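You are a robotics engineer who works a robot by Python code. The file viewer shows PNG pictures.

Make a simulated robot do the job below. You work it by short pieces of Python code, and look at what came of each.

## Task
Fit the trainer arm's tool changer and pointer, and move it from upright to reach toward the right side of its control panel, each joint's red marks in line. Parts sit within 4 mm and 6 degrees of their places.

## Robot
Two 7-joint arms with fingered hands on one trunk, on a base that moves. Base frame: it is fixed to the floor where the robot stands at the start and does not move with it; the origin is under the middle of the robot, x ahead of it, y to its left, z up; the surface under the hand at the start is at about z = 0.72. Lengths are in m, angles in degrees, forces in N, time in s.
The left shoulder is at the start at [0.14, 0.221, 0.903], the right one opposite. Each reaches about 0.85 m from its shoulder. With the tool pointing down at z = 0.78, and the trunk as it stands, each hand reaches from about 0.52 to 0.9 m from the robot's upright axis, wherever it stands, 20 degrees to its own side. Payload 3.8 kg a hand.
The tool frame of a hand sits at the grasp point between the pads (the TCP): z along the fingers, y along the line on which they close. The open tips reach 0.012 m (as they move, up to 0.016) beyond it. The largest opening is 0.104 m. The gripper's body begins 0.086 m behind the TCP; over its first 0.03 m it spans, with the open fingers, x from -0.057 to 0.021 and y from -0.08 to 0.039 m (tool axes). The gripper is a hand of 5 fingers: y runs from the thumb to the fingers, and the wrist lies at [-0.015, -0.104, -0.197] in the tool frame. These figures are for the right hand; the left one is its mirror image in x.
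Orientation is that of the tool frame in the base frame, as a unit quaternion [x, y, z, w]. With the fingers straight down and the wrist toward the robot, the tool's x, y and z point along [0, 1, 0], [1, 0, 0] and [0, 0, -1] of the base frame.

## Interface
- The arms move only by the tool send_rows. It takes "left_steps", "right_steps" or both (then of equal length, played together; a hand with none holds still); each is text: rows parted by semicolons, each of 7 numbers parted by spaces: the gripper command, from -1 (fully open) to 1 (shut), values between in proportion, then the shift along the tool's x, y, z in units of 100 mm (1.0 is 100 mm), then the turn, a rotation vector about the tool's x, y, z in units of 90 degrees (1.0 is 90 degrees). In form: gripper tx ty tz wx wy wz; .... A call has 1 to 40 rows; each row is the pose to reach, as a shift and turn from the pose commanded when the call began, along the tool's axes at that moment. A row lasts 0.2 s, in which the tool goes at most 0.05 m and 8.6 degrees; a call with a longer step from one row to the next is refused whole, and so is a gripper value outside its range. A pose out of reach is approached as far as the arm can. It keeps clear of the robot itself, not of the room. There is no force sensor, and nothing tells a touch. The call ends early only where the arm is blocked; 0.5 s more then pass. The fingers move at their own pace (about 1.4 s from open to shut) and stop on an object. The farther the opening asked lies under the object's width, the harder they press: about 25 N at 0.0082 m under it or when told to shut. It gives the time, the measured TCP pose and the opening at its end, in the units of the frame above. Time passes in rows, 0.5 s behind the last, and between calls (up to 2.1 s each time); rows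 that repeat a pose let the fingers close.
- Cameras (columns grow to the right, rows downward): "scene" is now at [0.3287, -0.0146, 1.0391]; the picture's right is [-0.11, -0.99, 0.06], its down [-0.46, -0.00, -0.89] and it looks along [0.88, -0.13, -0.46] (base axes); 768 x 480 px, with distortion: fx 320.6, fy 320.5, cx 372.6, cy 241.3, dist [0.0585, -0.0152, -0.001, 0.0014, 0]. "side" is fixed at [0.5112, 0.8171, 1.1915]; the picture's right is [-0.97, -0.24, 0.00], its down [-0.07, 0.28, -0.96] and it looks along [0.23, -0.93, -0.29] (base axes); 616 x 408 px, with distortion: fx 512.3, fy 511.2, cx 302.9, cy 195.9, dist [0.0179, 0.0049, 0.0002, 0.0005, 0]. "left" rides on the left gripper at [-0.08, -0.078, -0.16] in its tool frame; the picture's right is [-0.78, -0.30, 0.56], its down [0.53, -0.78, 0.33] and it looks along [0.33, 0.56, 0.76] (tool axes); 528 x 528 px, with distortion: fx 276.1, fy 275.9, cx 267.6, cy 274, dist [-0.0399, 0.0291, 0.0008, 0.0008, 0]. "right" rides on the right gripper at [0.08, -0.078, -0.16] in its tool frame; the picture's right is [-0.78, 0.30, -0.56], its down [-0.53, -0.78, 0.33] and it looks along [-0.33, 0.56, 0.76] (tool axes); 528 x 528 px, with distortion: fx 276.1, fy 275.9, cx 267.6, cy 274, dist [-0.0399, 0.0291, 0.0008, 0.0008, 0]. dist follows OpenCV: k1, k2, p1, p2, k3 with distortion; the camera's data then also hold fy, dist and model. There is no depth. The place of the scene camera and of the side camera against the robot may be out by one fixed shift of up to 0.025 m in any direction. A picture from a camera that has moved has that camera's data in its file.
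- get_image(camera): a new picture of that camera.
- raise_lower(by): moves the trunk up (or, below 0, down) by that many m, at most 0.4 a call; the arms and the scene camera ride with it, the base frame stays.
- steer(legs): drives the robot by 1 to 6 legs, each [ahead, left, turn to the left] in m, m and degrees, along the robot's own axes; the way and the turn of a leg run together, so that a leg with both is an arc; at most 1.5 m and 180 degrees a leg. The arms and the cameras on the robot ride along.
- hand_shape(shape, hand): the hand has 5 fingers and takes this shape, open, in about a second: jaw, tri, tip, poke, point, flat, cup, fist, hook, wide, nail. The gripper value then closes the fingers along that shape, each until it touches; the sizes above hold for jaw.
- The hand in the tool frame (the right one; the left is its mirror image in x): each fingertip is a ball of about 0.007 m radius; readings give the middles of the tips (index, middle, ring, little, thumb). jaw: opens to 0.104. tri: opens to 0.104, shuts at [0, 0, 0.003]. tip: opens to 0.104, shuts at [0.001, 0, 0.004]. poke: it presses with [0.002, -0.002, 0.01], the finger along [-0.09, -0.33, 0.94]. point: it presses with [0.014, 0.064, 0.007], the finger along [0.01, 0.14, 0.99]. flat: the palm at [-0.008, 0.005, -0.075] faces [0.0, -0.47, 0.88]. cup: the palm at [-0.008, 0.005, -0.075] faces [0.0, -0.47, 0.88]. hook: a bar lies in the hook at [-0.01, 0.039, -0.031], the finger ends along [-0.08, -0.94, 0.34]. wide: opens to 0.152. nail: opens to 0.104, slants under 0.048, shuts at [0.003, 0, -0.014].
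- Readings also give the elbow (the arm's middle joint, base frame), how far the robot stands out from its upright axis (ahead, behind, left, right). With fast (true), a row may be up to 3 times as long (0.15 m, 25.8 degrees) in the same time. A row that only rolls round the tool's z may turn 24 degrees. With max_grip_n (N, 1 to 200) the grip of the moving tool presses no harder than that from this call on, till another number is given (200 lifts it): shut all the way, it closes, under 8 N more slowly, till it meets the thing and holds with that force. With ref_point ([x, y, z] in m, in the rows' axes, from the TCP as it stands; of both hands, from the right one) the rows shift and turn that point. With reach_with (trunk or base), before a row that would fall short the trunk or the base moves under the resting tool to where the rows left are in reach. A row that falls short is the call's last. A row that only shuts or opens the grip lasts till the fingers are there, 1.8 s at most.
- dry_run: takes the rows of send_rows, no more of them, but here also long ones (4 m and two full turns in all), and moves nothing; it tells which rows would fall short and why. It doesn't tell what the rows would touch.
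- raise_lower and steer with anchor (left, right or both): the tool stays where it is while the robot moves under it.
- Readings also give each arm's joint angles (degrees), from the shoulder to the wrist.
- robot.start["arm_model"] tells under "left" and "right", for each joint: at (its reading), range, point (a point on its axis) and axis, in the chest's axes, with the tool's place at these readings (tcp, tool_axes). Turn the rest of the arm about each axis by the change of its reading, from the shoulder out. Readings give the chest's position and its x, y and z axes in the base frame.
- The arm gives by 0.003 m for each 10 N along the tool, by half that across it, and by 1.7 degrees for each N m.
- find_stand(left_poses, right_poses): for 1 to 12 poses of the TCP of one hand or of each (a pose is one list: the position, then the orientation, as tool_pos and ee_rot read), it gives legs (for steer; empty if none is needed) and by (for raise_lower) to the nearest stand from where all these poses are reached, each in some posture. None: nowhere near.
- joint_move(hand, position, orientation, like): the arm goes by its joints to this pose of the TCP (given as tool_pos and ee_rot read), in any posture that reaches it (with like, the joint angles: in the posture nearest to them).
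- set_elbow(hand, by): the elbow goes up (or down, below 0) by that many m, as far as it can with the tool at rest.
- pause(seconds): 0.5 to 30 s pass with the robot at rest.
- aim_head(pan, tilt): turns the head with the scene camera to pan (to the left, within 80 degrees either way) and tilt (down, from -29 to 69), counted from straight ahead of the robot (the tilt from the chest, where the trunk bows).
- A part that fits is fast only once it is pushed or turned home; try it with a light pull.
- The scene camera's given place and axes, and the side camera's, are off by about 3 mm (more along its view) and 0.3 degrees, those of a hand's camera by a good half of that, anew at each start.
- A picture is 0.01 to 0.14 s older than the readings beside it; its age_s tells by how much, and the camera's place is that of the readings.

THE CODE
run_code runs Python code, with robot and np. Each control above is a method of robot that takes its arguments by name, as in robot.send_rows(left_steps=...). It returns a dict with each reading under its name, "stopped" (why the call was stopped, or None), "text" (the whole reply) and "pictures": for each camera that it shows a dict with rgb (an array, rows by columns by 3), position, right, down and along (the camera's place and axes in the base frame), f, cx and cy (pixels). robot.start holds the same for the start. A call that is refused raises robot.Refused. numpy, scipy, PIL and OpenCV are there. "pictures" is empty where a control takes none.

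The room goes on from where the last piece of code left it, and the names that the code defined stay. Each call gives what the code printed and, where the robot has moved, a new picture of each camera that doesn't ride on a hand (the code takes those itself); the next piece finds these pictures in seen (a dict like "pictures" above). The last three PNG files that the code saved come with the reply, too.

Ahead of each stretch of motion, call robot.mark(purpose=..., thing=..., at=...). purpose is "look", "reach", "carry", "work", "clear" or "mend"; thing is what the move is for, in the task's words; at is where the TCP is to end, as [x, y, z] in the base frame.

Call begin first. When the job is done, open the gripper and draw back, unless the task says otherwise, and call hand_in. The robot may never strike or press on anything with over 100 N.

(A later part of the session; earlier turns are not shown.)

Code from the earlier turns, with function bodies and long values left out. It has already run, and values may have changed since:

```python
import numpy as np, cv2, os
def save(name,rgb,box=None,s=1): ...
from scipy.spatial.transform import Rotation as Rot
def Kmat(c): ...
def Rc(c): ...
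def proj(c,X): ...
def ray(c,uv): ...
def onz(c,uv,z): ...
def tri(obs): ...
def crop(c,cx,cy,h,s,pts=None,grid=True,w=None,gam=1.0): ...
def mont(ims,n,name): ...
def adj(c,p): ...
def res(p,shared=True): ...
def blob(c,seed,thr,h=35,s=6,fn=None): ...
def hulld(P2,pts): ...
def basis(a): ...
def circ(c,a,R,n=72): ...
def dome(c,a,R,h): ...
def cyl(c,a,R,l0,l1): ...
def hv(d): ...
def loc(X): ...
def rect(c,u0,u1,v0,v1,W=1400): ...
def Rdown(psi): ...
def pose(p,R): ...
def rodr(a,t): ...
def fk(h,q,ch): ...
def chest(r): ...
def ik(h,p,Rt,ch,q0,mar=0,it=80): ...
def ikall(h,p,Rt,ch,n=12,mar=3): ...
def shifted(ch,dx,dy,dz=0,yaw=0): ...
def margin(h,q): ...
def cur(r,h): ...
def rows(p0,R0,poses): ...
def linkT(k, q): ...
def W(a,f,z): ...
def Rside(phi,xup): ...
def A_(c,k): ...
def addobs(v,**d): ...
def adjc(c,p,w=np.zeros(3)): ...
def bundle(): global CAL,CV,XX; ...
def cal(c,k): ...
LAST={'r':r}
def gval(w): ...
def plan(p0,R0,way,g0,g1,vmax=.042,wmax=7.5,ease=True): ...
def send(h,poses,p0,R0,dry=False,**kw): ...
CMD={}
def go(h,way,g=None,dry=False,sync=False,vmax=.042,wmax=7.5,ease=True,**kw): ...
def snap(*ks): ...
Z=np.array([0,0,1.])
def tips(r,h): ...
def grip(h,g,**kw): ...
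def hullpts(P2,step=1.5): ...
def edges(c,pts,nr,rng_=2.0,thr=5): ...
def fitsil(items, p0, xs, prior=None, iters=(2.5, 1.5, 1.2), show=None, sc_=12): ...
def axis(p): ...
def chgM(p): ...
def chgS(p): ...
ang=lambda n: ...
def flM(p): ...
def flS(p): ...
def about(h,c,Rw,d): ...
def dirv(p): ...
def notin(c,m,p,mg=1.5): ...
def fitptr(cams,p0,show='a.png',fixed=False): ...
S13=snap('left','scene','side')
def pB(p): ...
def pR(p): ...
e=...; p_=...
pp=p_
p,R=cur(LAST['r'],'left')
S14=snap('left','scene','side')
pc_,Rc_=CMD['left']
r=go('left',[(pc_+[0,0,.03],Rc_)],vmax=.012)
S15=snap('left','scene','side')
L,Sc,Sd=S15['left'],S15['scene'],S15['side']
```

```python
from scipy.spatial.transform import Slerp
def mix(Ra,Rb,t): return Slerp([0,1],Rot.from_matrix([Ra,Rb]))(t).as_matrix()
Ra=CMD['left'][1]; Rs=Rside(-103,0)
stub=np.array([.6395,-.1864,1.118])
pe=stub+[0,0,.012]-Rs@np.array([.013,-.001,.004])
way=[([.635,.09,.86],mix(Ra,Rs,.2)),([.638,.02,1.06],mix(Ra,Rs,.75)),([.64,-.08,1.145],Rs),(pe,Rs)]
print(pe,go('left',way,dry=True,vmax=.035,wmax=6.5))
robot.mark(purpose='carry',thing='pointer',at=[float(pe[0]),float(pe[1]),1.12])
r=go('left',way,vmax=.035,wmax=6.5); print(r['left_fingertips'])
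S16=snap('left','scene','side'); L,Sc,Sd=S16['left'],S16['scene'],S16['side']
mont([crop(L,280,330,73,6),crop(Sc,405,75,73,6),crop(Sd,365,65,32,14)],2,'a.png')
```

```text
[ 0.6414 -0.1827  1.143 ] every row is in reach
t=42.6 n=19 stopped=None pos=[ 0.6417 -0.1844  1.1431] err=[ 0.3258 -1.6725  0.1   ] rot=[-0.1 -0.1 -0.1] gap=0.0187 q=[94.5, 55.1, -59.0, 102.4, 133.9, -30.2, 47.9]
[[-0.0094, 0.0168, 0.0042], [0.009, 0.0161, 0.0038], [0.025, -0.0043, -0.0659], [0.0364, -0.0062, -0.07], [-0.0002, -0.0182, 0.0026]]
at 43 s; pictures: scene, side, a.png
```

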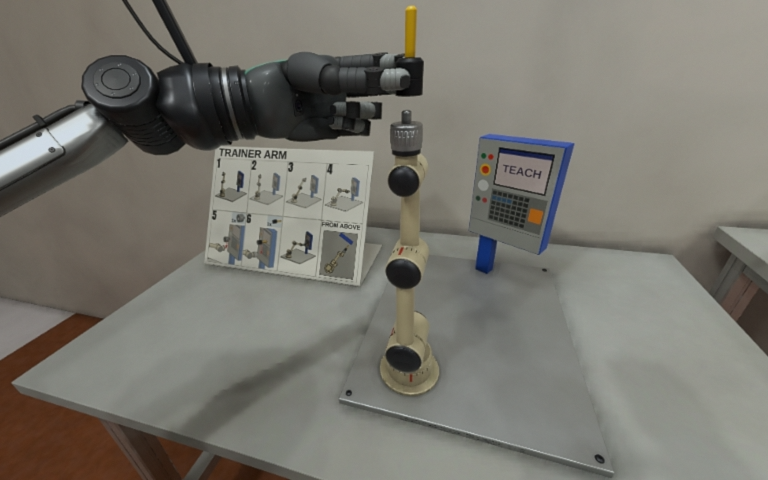

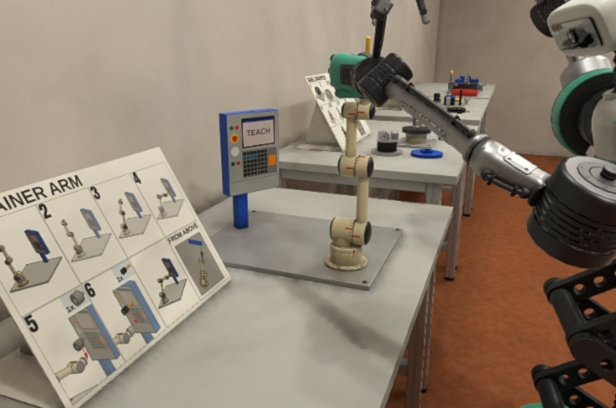

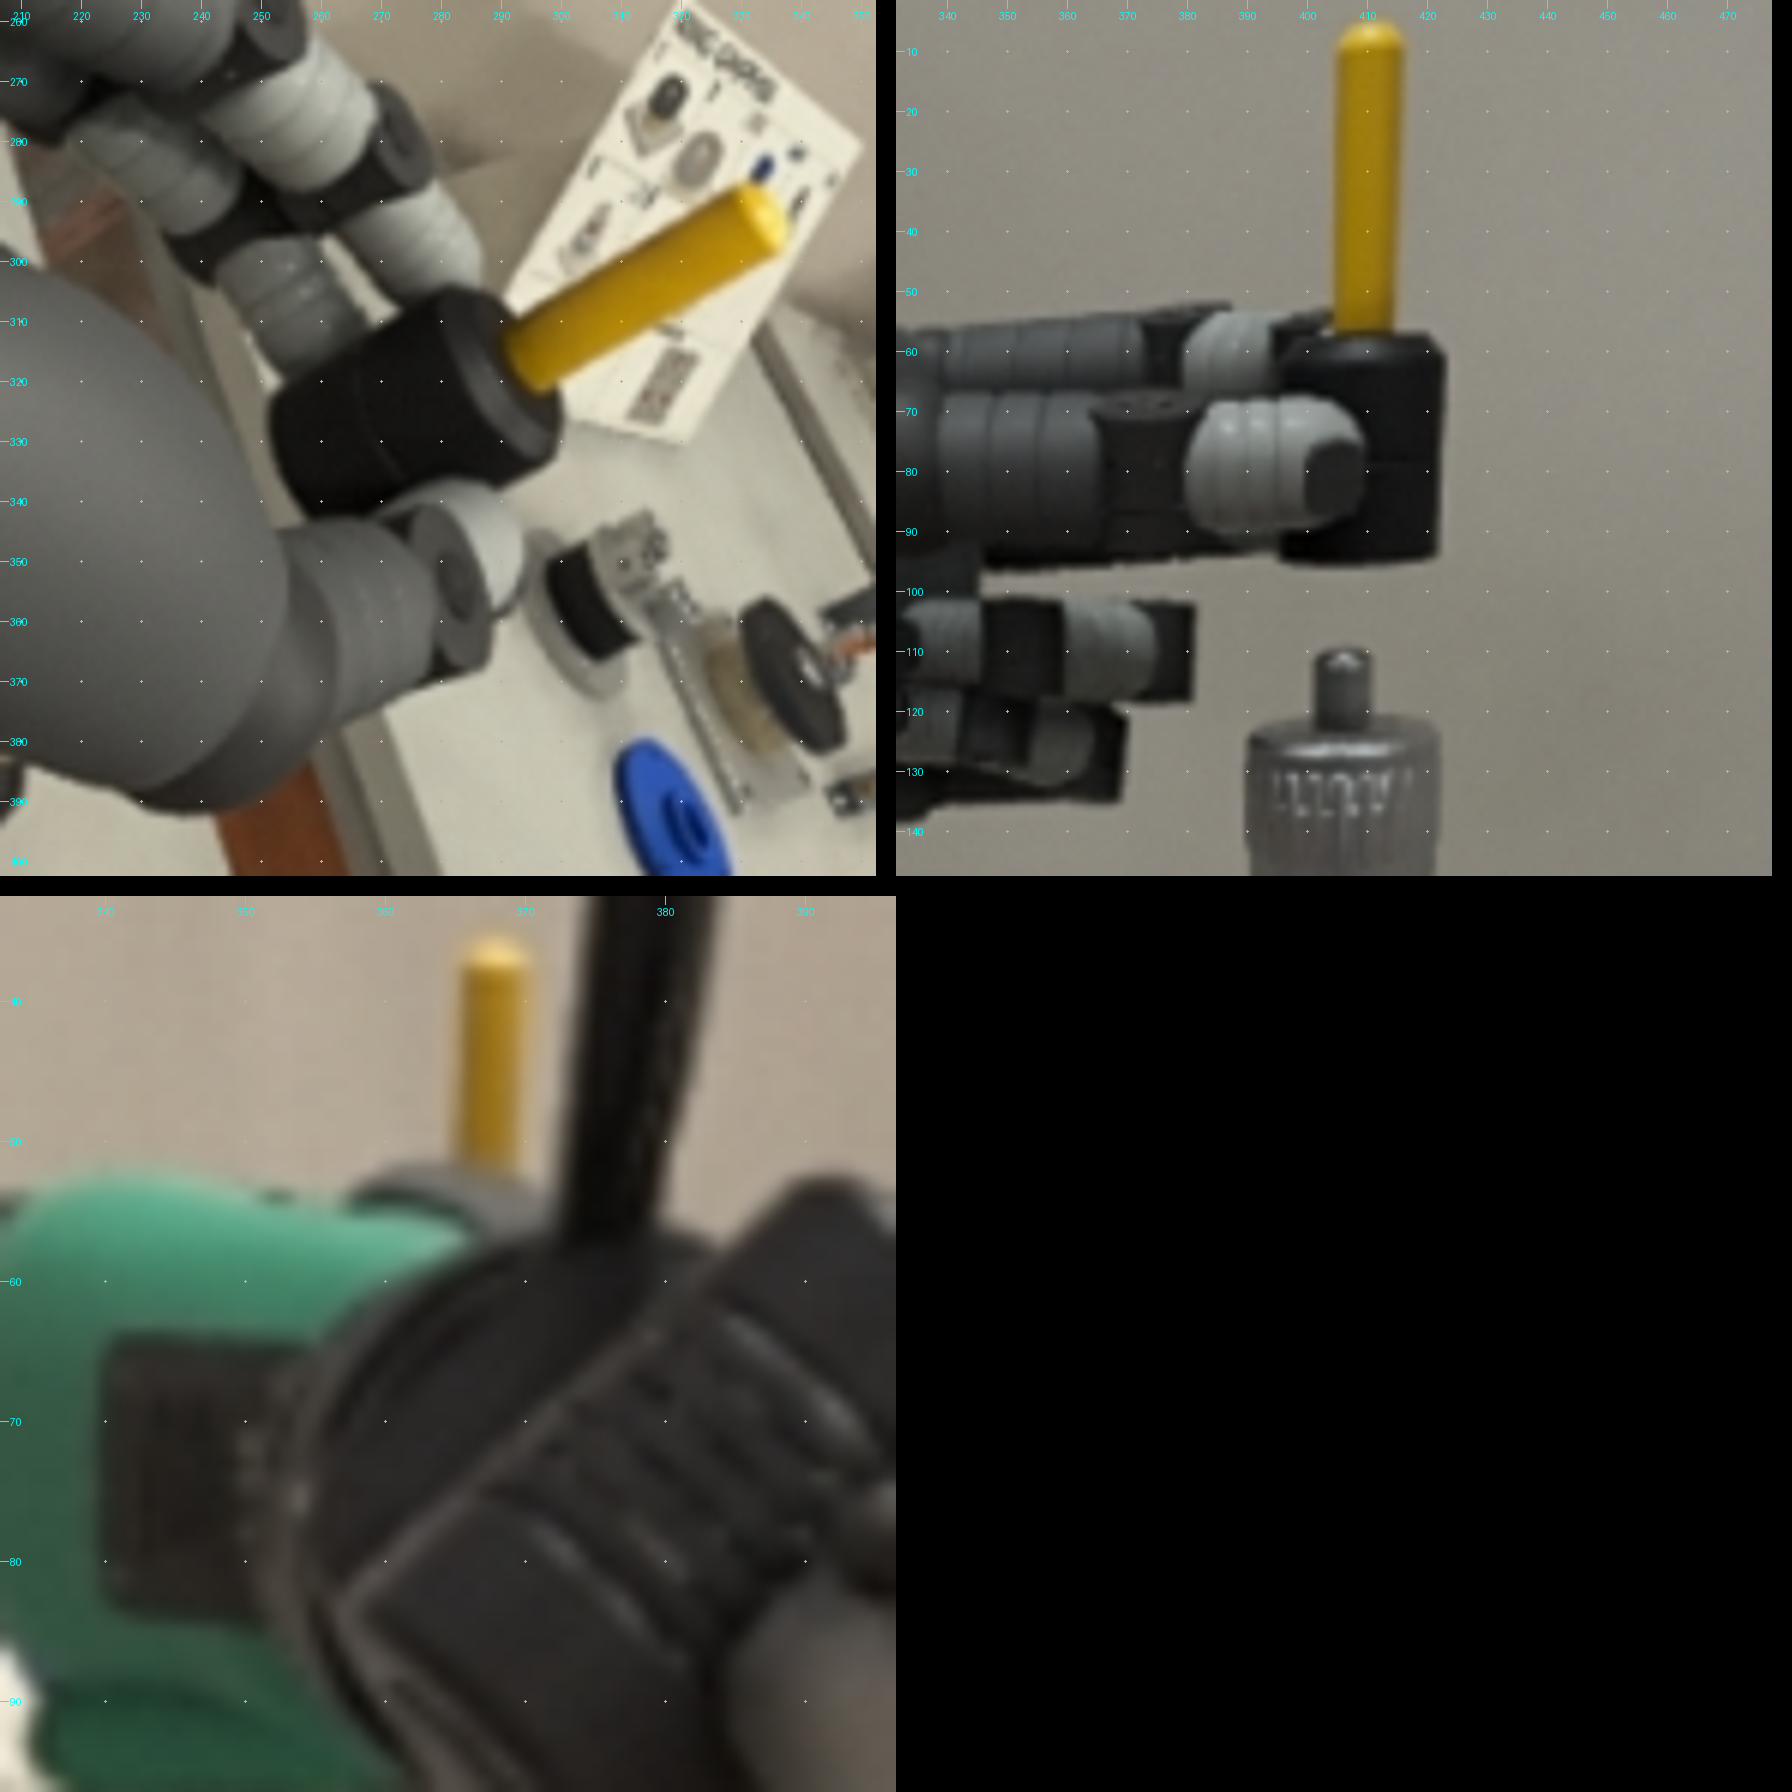

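```python
def uB(p): return np.vstack([cyl(p[:3],axis(p),.0115,0,.0248),circ(p[:3]+axis(p)*.0288,axis(p),.0075)])
def uR(p): return np.vstack([cyl(p[:3],axis(p),.0045,.0288,.059),circ(p[:3]+axis(p)*.0615,axis(p),.003)])
def fitup(L,Sc,Sd,p0,show='a.png',ybody=91):
    p=np.array(p0,float)
    for it in range(2):
        cs=proj(Sc,p[:3])[0]; nb=notin(L,uR,p); nr=notin(Sc,uB,p); top=proj(Sd,p[:3]+axis(p)*.034)[0]
        items=[(L,uB,lambda a,n:nb(a,n)&~((a[:,1]>336)&(a[:,0]<293)&(a[:,0]>257)),.5),(L,uR,notin(L,uB,p),.5),(Sc,uB,lambda a,n:(a[:,0]>cs[0]+8)|((a[:,1]>cs[1]-2)&(a[:,0]>cs[0]-12)),1),(Sc,uR,nr,1),(Sd,uR,lambda a,n:(a[:,1]<top[1]-1)&(abs(n[:,0])>.9),2)]
        p,e=fitsil(items,p,[.001]*3+[.02,.02],show=show)
    return p,e
pu,e=fitup(L,Sc,Sd,[.640,-.189,1.131,0,0]); print(pu,e)
def cM(p): return cyl(p[:3],Z,.0149,0.002,.0195)
def cS(p): return cyl(p[:3],Z,.0044,.021,.0315)
Sd0=S13['side']
items=[(Sc,cM,lambda a,n:abs(n[:,0])>.9,1),(Sc,cS,lambda a,n:a[:,1]<119,1),(Sd0,cM,lambda a,n:abs(n[:,0])>.9,2),(Sd0,cS,lambda a,n:abs(n[:,0])>.9,2)]
pk,e=fitsil(items,[.6395,-.1864,1.0857],[.001]*3,show='b.png'); print(pk,e)
```

```text
[ 0.6394 -0.1882  1.1317 -0.0098 -0.0061] 0.16756616095797483
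[ 0.6399 -0.1859  1.0868] 0.35194727413303895
at 43 s; pictures: a.png, b.png
```

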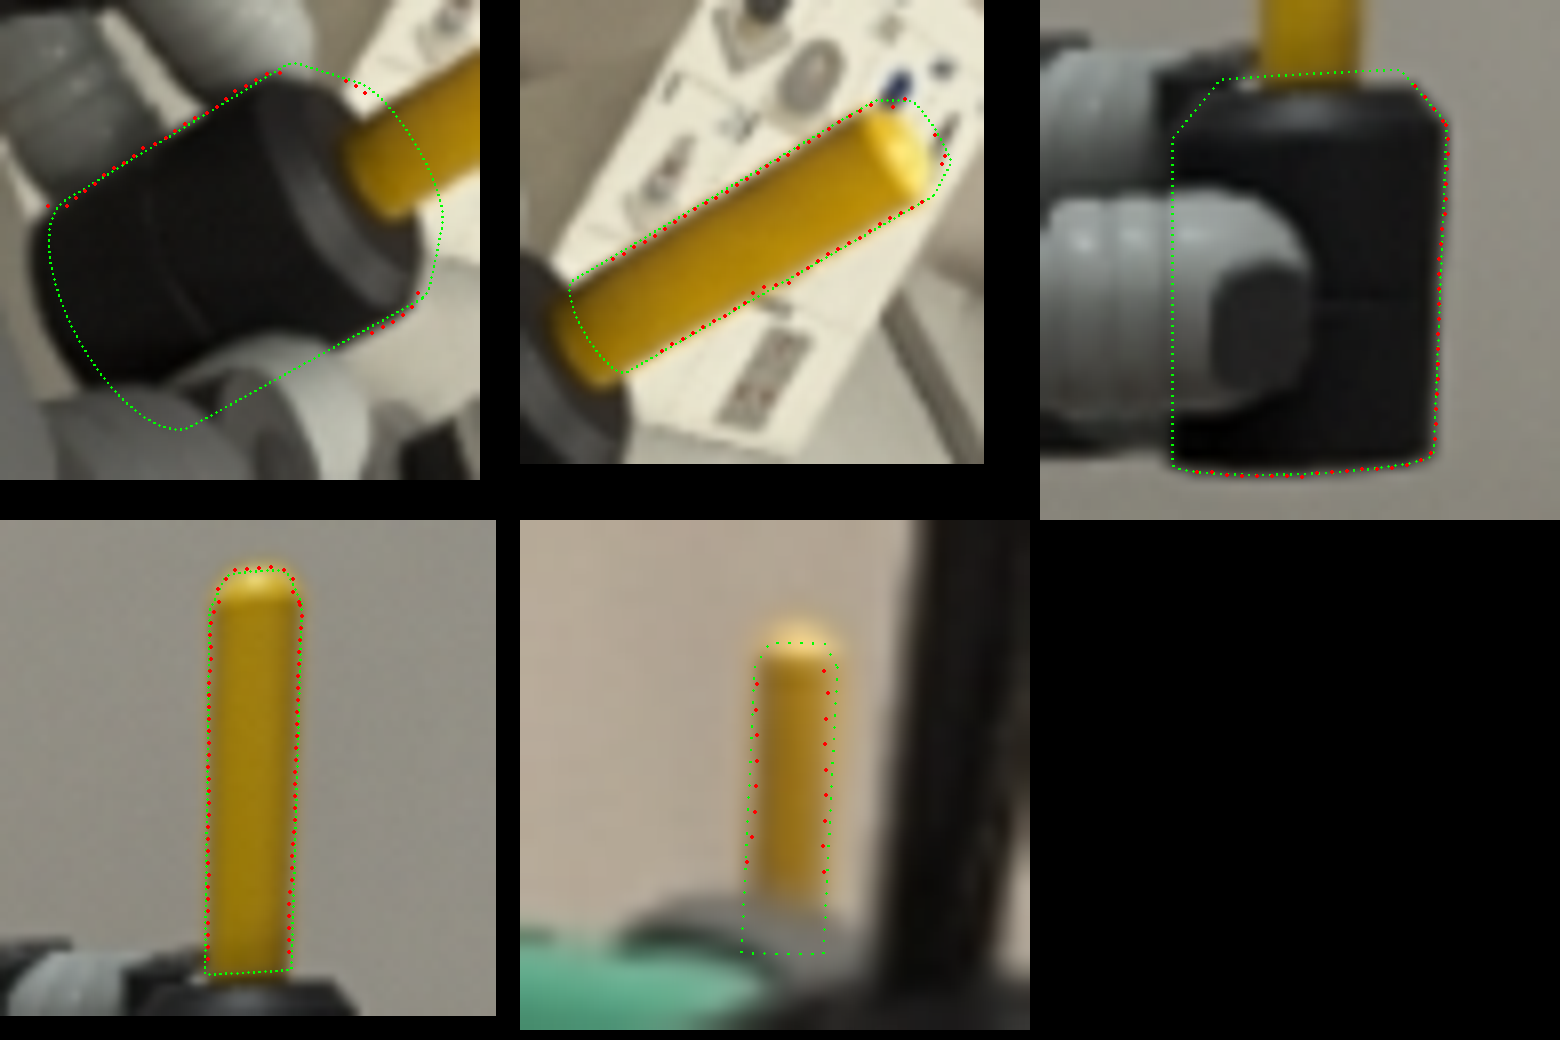

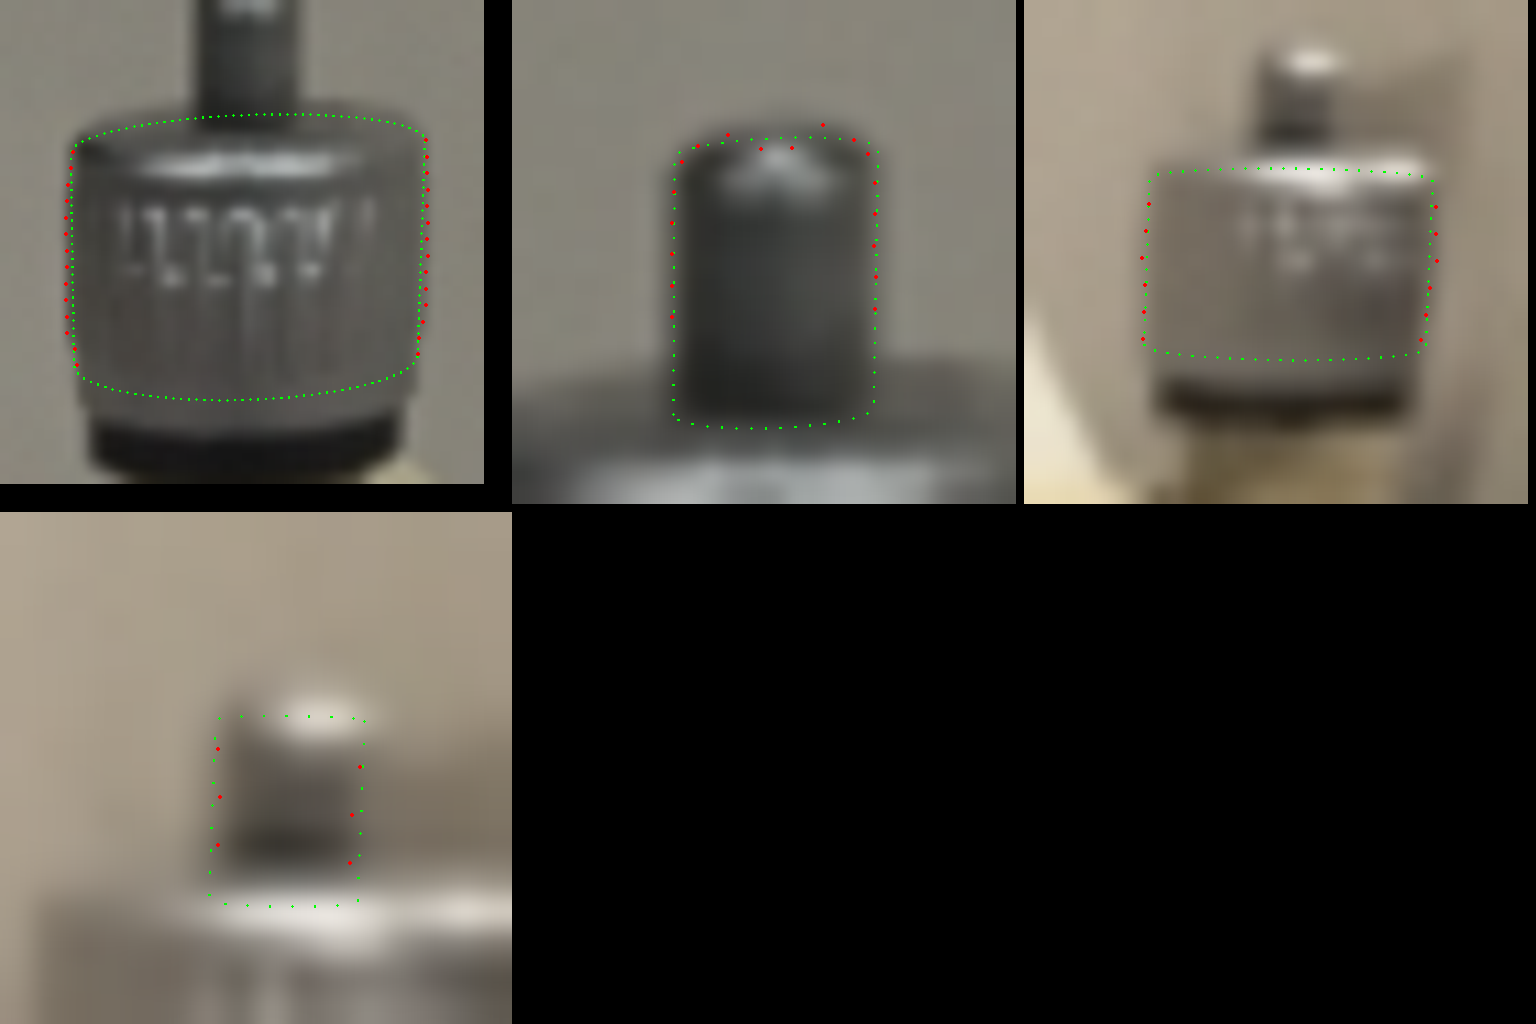

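```python
robot.mark(purpose='carry',thing='pointer',at=[0.642,-0.182,1.119])
w=about('left',pu[:3],np.eye(3),np.array([.0004,.0021,1.1208-pu[2]]))
r=go('left',[w],vmax=.007)
S17=snap('left','scene','side'); L,Sc,Sd=S17['left'],S17['scene'],S17['side']
pu2,e=fitup(L,Sc,Sd,[.6399,-.186,1.121,pu[3],pu[4]]); print(pu2,e)
mont([crop(Sc,405,105,36,12),crop(Sd,365,55,27,16)],2,'b.png')
```

```text
t=43.5 n=2 stopped=None pos=[ 0.6424 -0.18    1.132 ] err=[ 0.6258  0.6275 -0.149 ] rot=[-0.1 -0.2 -0. ] gap=0.0189 q=[92.1, 55.7, -58.2, 103.1, 134.4, -29.8, 46.0]
[ 0.6403 -0.1857  1.1203  0.0074  0.0177] 0.20031289229189042
at 43 s; pictures: scene, side, a.png, b.png
```

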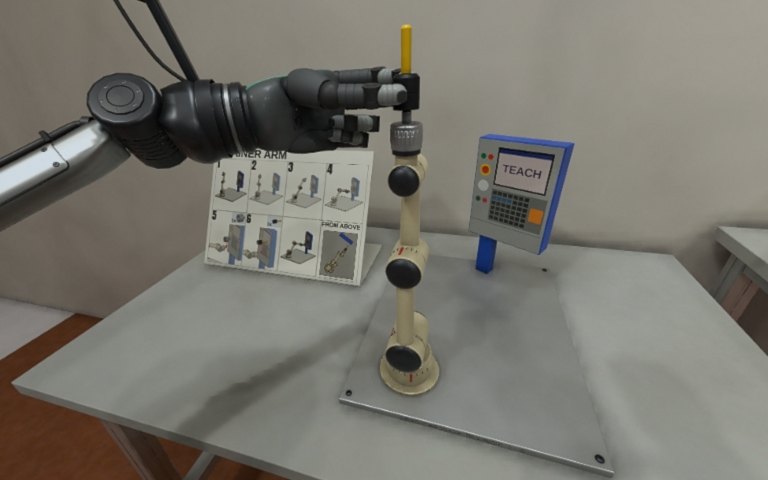

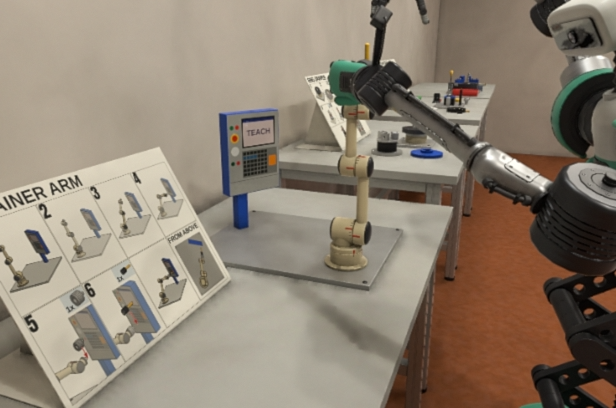

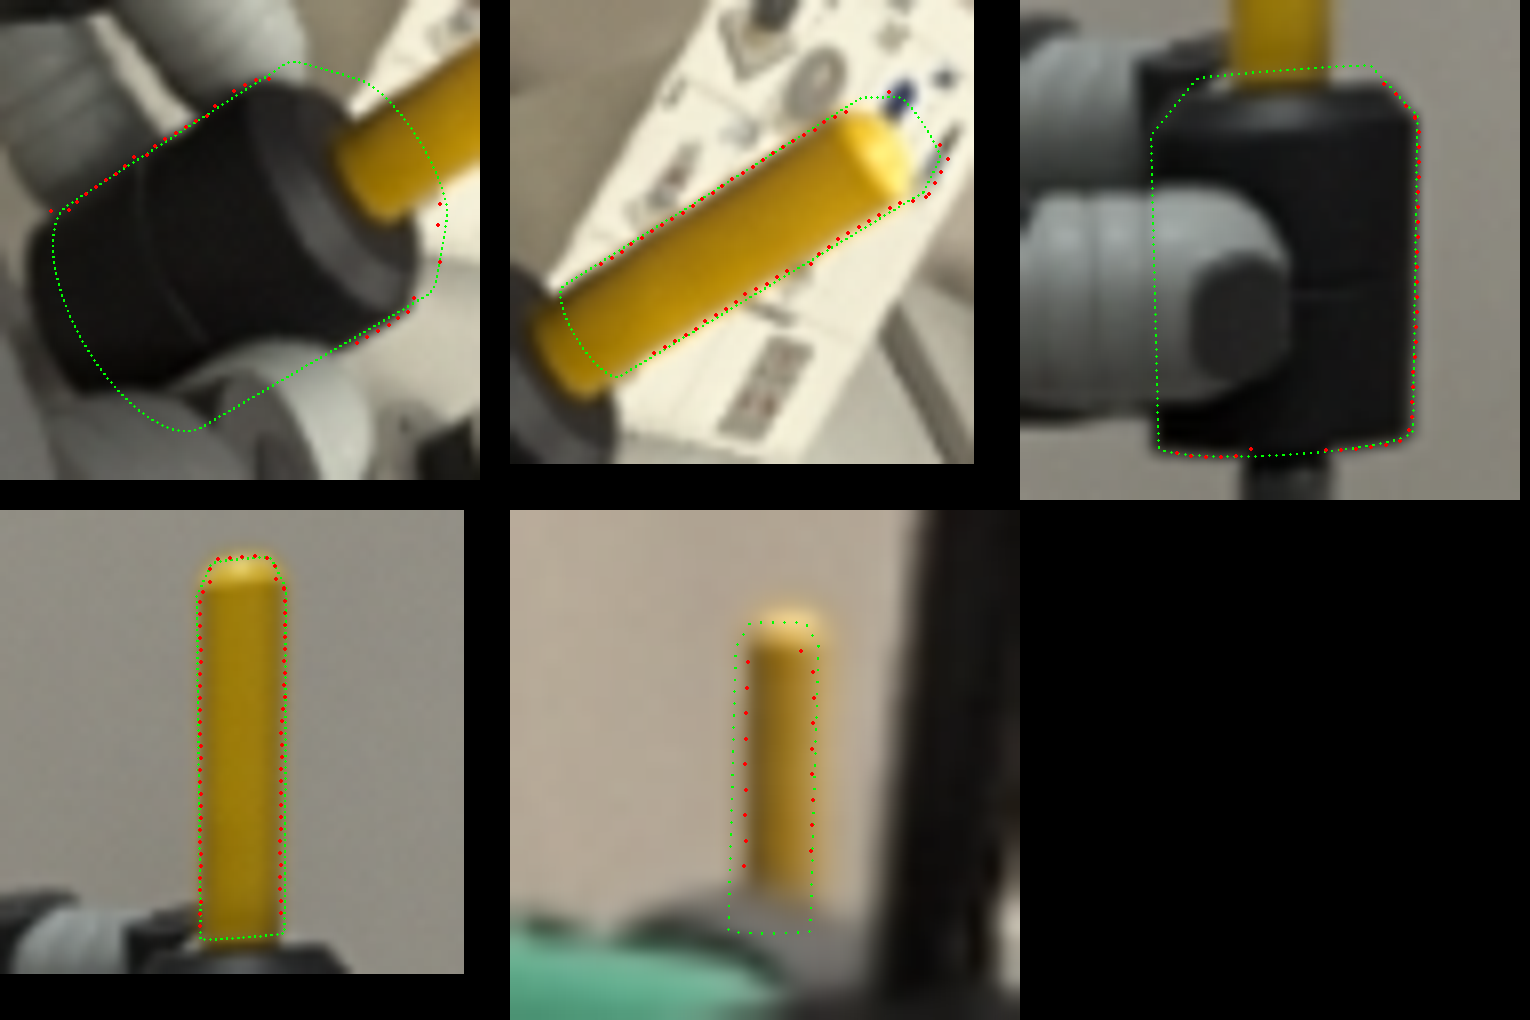

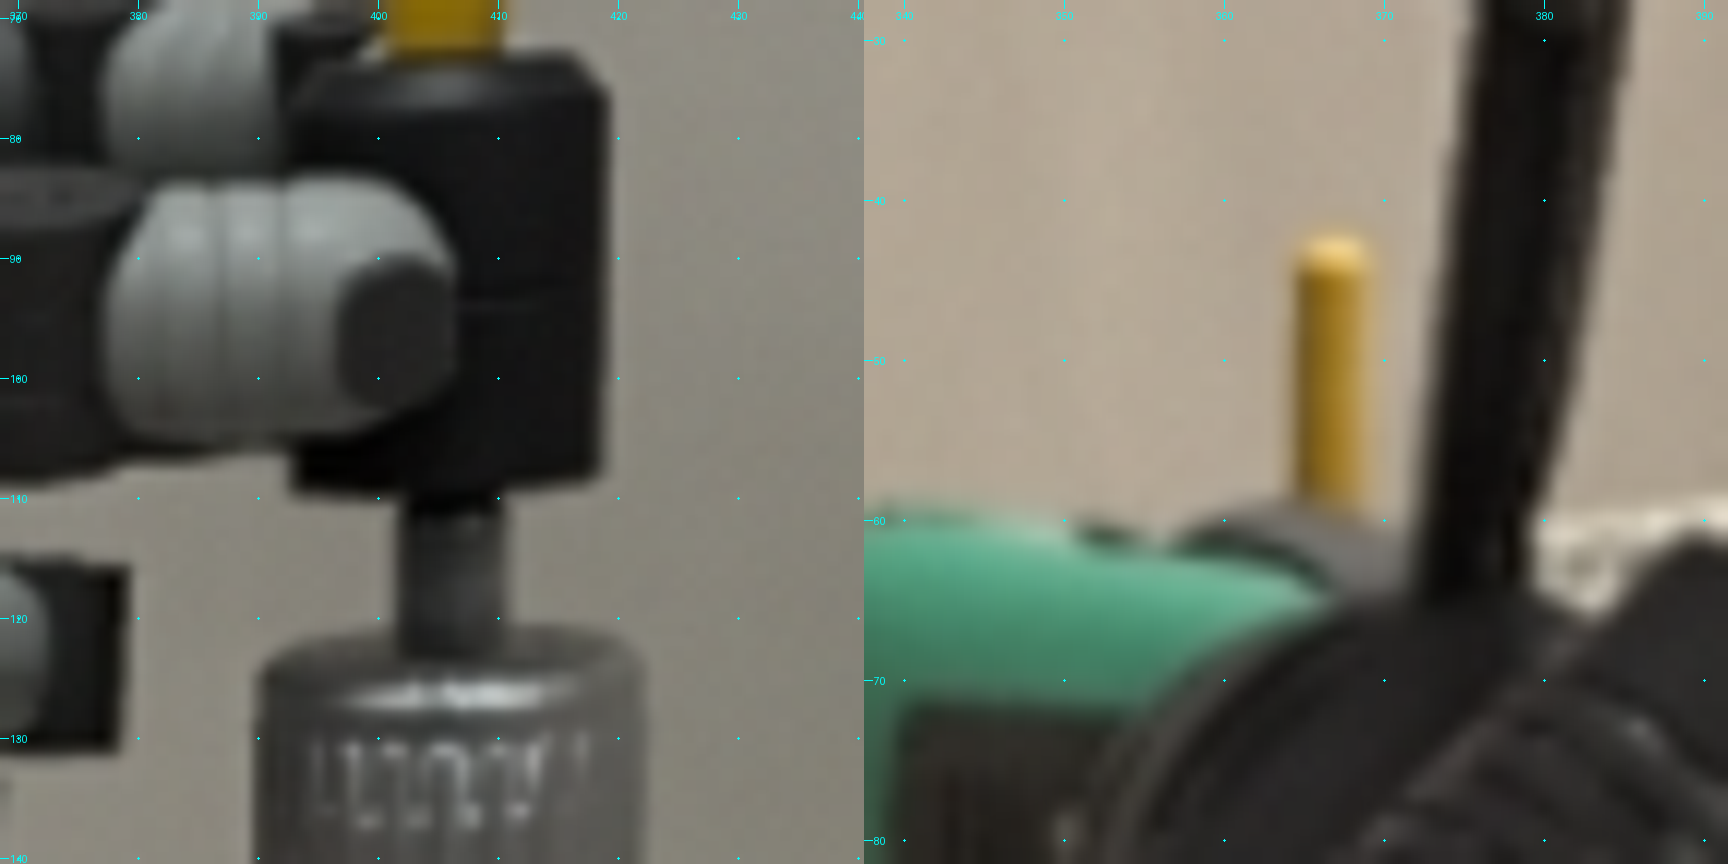

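```python
mont([crop(S['left'],290,315,50,8) for S in(S15,S16,S17)],3,'a.png')
for S in(S16,S17): print(S['left']['position'],S['left']['age_s'])
print(r['left_fingertips'])
```

```text
[ 0.6006 -0.0104  1.2228] 0.048
[ 0.6013 -0.0079  1.2099] 0.048
[[-0.0094, 0.0168, 0.0042], [0.009, 0.0161, 0.0038], [0.0251, -0.0039, -0.0658], [0.0364, -0.0062, -0.07], [-0.0006, -0.0182, 0.0025]]
at 43 s; pictures: none, as the robot has not moved
```

```python
mont([crop(S['left'],290,315,50,6) for S in(S15,S16,S17)],3,'cmp.png')
```

```text
at 43 s; pictures: cmp.png
```

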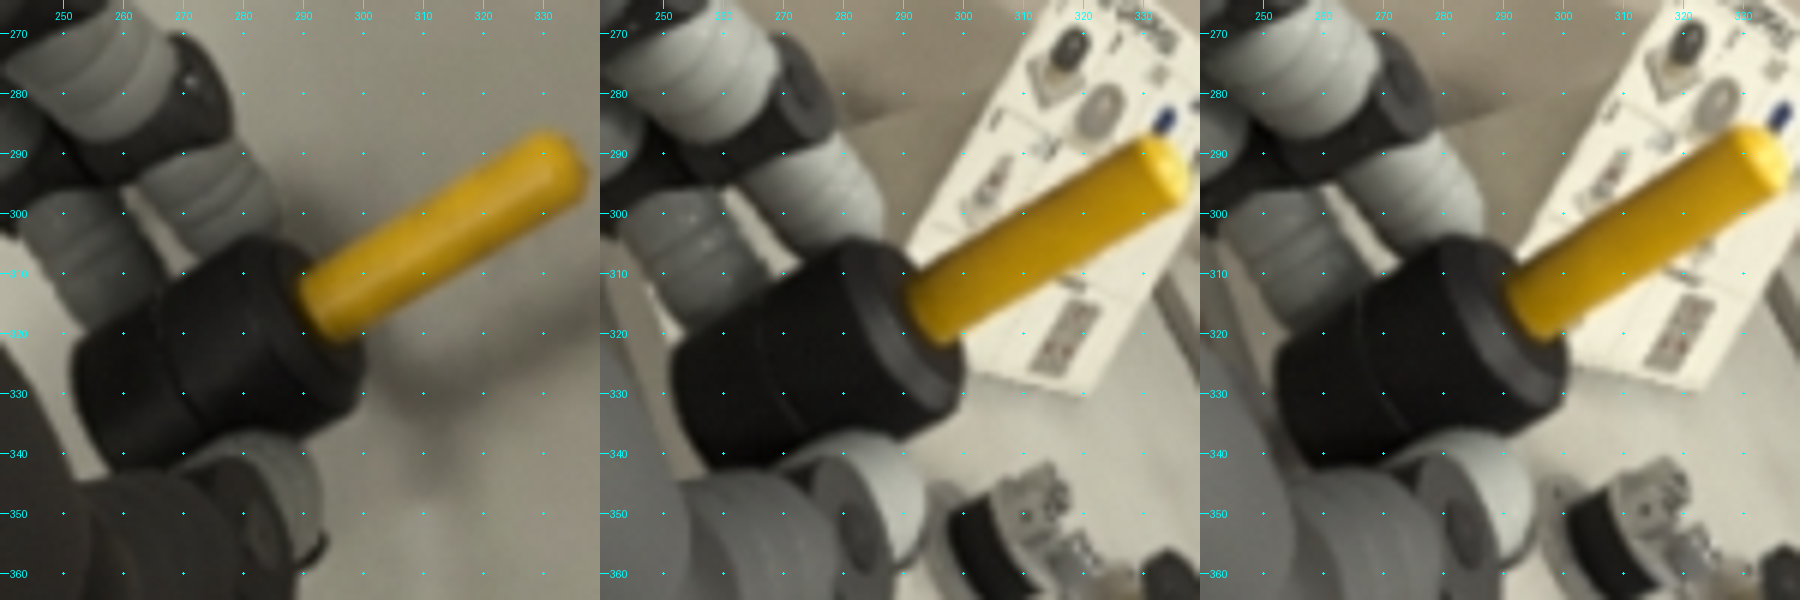

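```python
robot.mark(purpose='work',thing='pointer',at=[0.642,-0.181,1.119])
p,R=CMD['left']; d=np.array([-.0001,-.0005,0])
ps=[(1,p+d+[0,0,-z],R) for z in(.001,.003,.006)]
r=send('left',ps,p,R); CMD['left']=(ps[-1][1],R); print(r['left_fingertips'])
S18=snap('left','scene','side'); L,Sc,Sd=S18['left'],S18['scene'],S18['side']; print(L['position'])
mont([crop(Sc,405,105,50,8),crop(L,290,315,50,8),crop(Sd,365,55,27,14)],2,'p1.png')
```

```text
t=44.4 n=3 stopped=None pos=[ 0.6425 -0.1811  1.1272] err=[0.8258 0.0275 1.051 ] rot=[-0.1 -0.2 -0. ] gap=0.0191 q=[91.1, 55.6, -57.9, 103.2, 134.5, -29.6, 45.3]
[[-0.0094, 0.0168, 0.0042], [0.009, 0.0161, 0.0038], [0.0251, -0.0039, -0.0658], [0.0364, -0.0062, -0.07], [-0.0006, -0.0182, 0.0025]]
[ 0.6017 -0.0083  1.2042]
at 44 s; pictures: scene, side, p1.png
```

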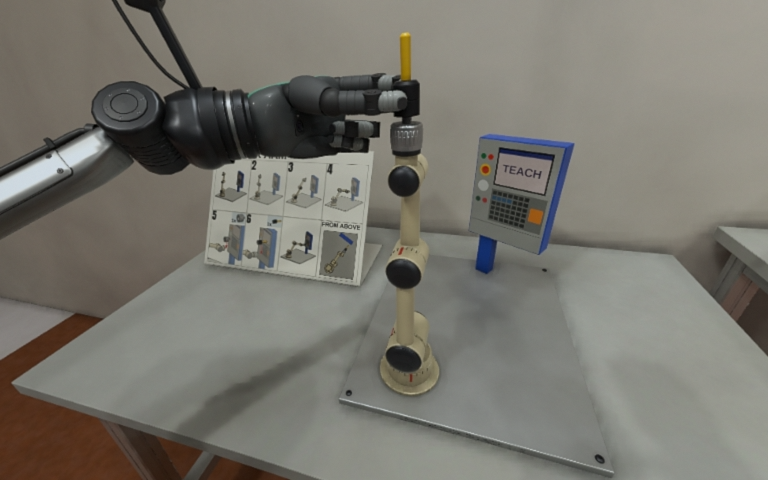

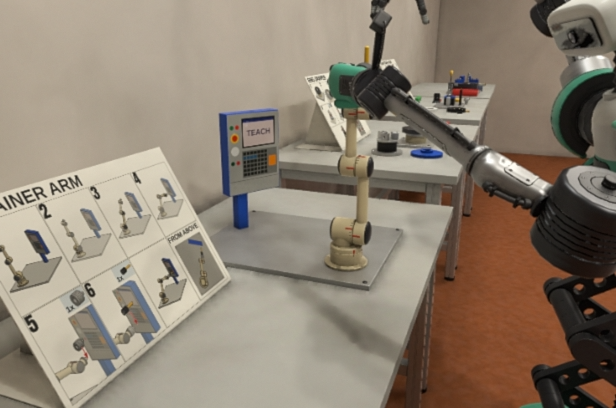

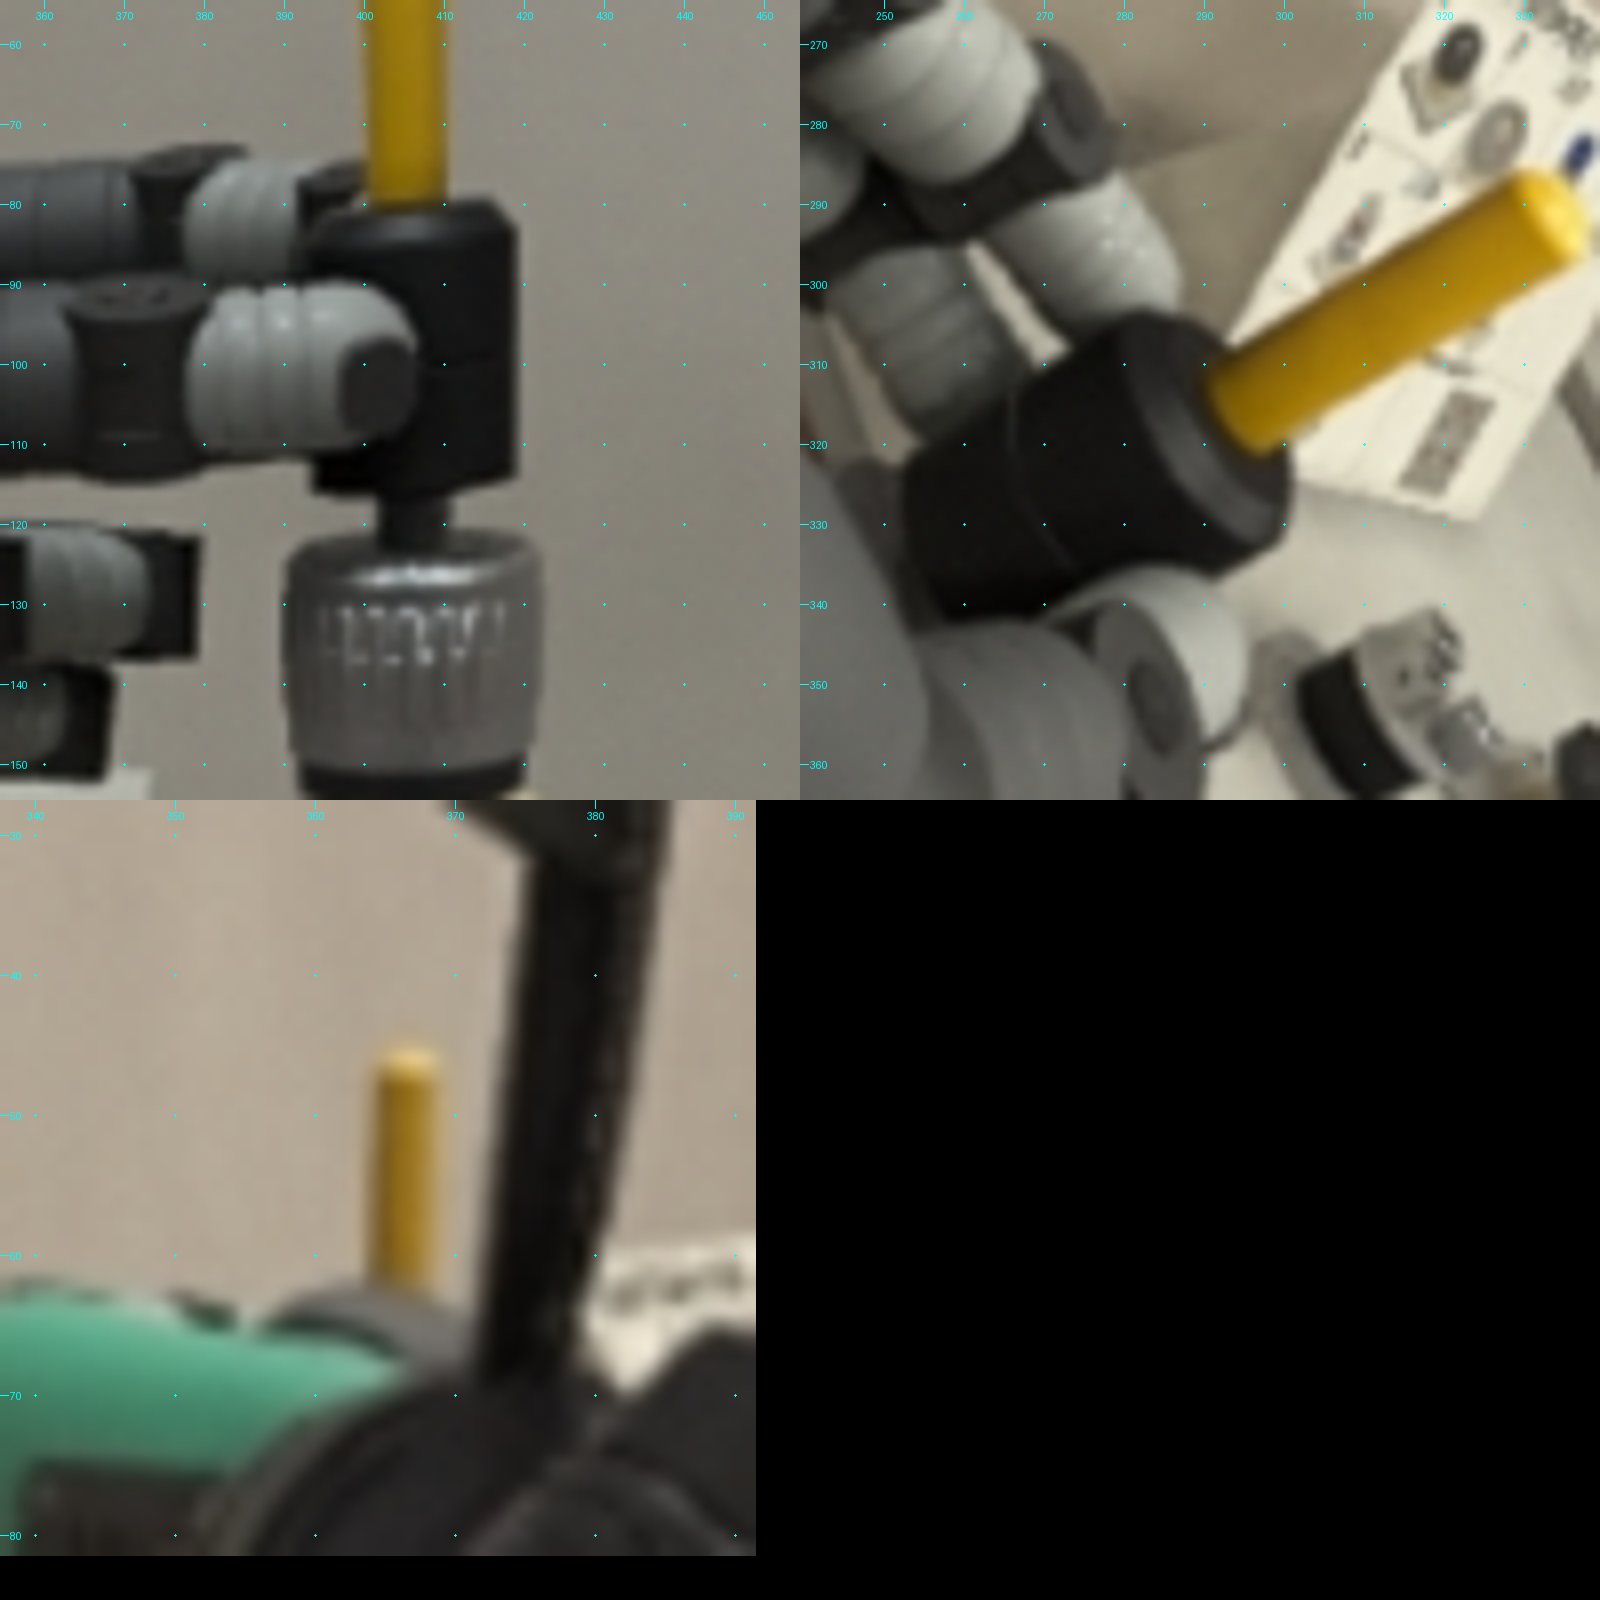

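```python
robot.mark(purpose='work',thing='pointer',at=[0.642,-0.181,1.118])
p,R=CMD['left']; d=np.array([-.0001,-.0005,0])
ps=[(1,p+d+[0,0,-z],R) for z in(.003,.006,.009,.011)]
r=send('left',ps,p,R,max_grip_n=14); CMD['left']=(ps[-1][1],R); print(r['left_fingertips'])
S19=snap('left','scene','side'); L,Sc,Sd=S19['left'],S19['scene'],S19['side']; print(L['position'])
mont([crop(Sc,405,105,50,8,gam=.7),crop(L,290,315,50,8)],2,'p2.png')
```

```text
t=45.5 n=4 stopped=None pos=[ 0.6409 -0.1805  1.1186] err=[-0.6742  1.1275  3.451 ] rot=[-0.4 -0.4  0.1] gap=0.0184 q=[89.2, 55.9, -57.2, 103.9, 134.7, -28.9, 43.8]
[[-0.0093, 0.0167, 0.0041], [0.0072, 0.0173, 0.0038], [0.0251, -0.0039, -0.0658], [0.0364, -0.0062, -0.07], [-0.0015, -0.0163, 0.0029]]
[ 0.5992 -0.008   1.1959]
at 46 s; pictures: scene, side, p2.png
```

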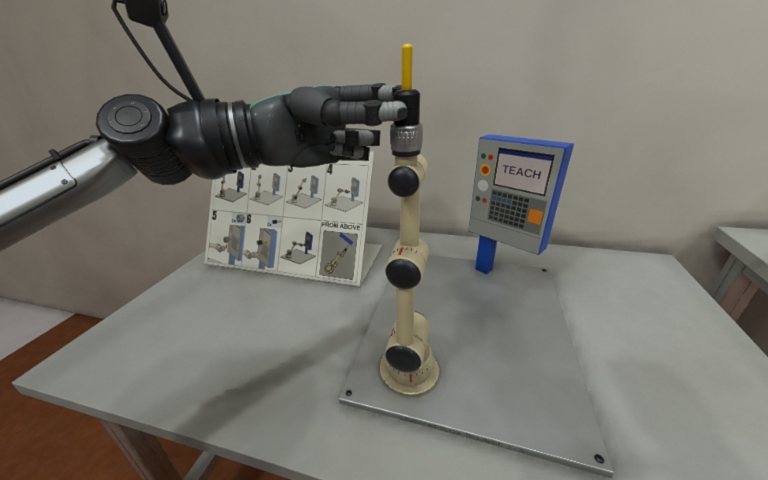

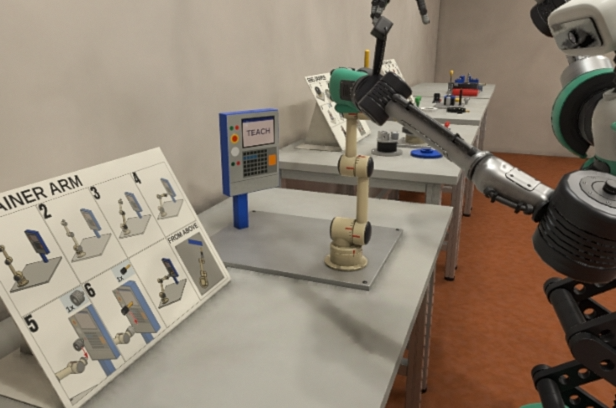

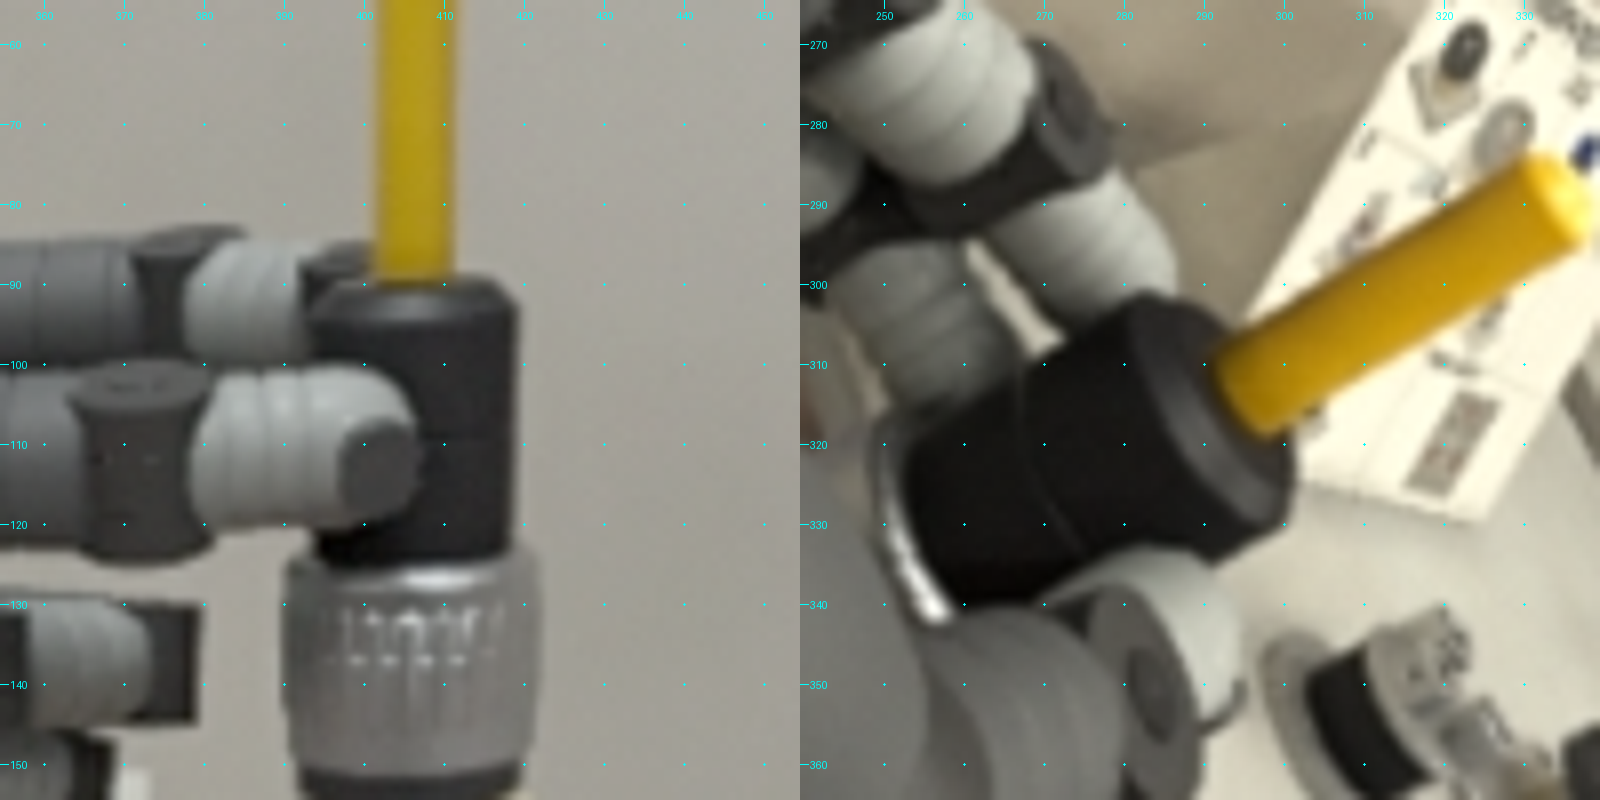

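```python
robot.mark(purpose='work',thing='pointer',at=[0.641,-0.181,1.121])
p,R=CMD['left']; print(p)
ps=[(1,np.r_[p[:2],z],R) for z in(1.1126,1.1126,1.1165,1.120,1.1235)]
r=send('left',ps,p,R); CMD['left']=(ps[-1][1],R); print(r['left_fingertips'])
S20=snap('left','scene','side'); print(S20['left']['position'])
mont([crop(S19['scene'],405,115,50,8,gam=.7),crop(S20['scene'],405,115,50,8,gam=.7),crop(S19['left'],290,315,50,8),crop(S20['left'],290,315,50,8)],2,'p3.png')
```

```text
[ 0.6416 -0.1816  1.1151]
t=47.0 n=5 stopped=None pos=[ 0.6414 -0.1813  1.1218] err=[-0.1742  0.3275 -1.7   ] rot=[ 0.1  0.2 -0. ] gap=0.0182 q=[90.3, 55.7, -57.5, 103.5, 134.1, -29.6, 45.2]
[[-0.0077, 0.0148, 0.0042], [0.0092, 0.0159, 0.0045], [0.0251, -0.0039, -0.0658], [0.0364, -0.0062, -0.07], [0.0019, -0.0182, 0.003]]
[ 0.6023 -0.0093  1.1984]
at 47 s; pictures: scene, side, p3.png
```

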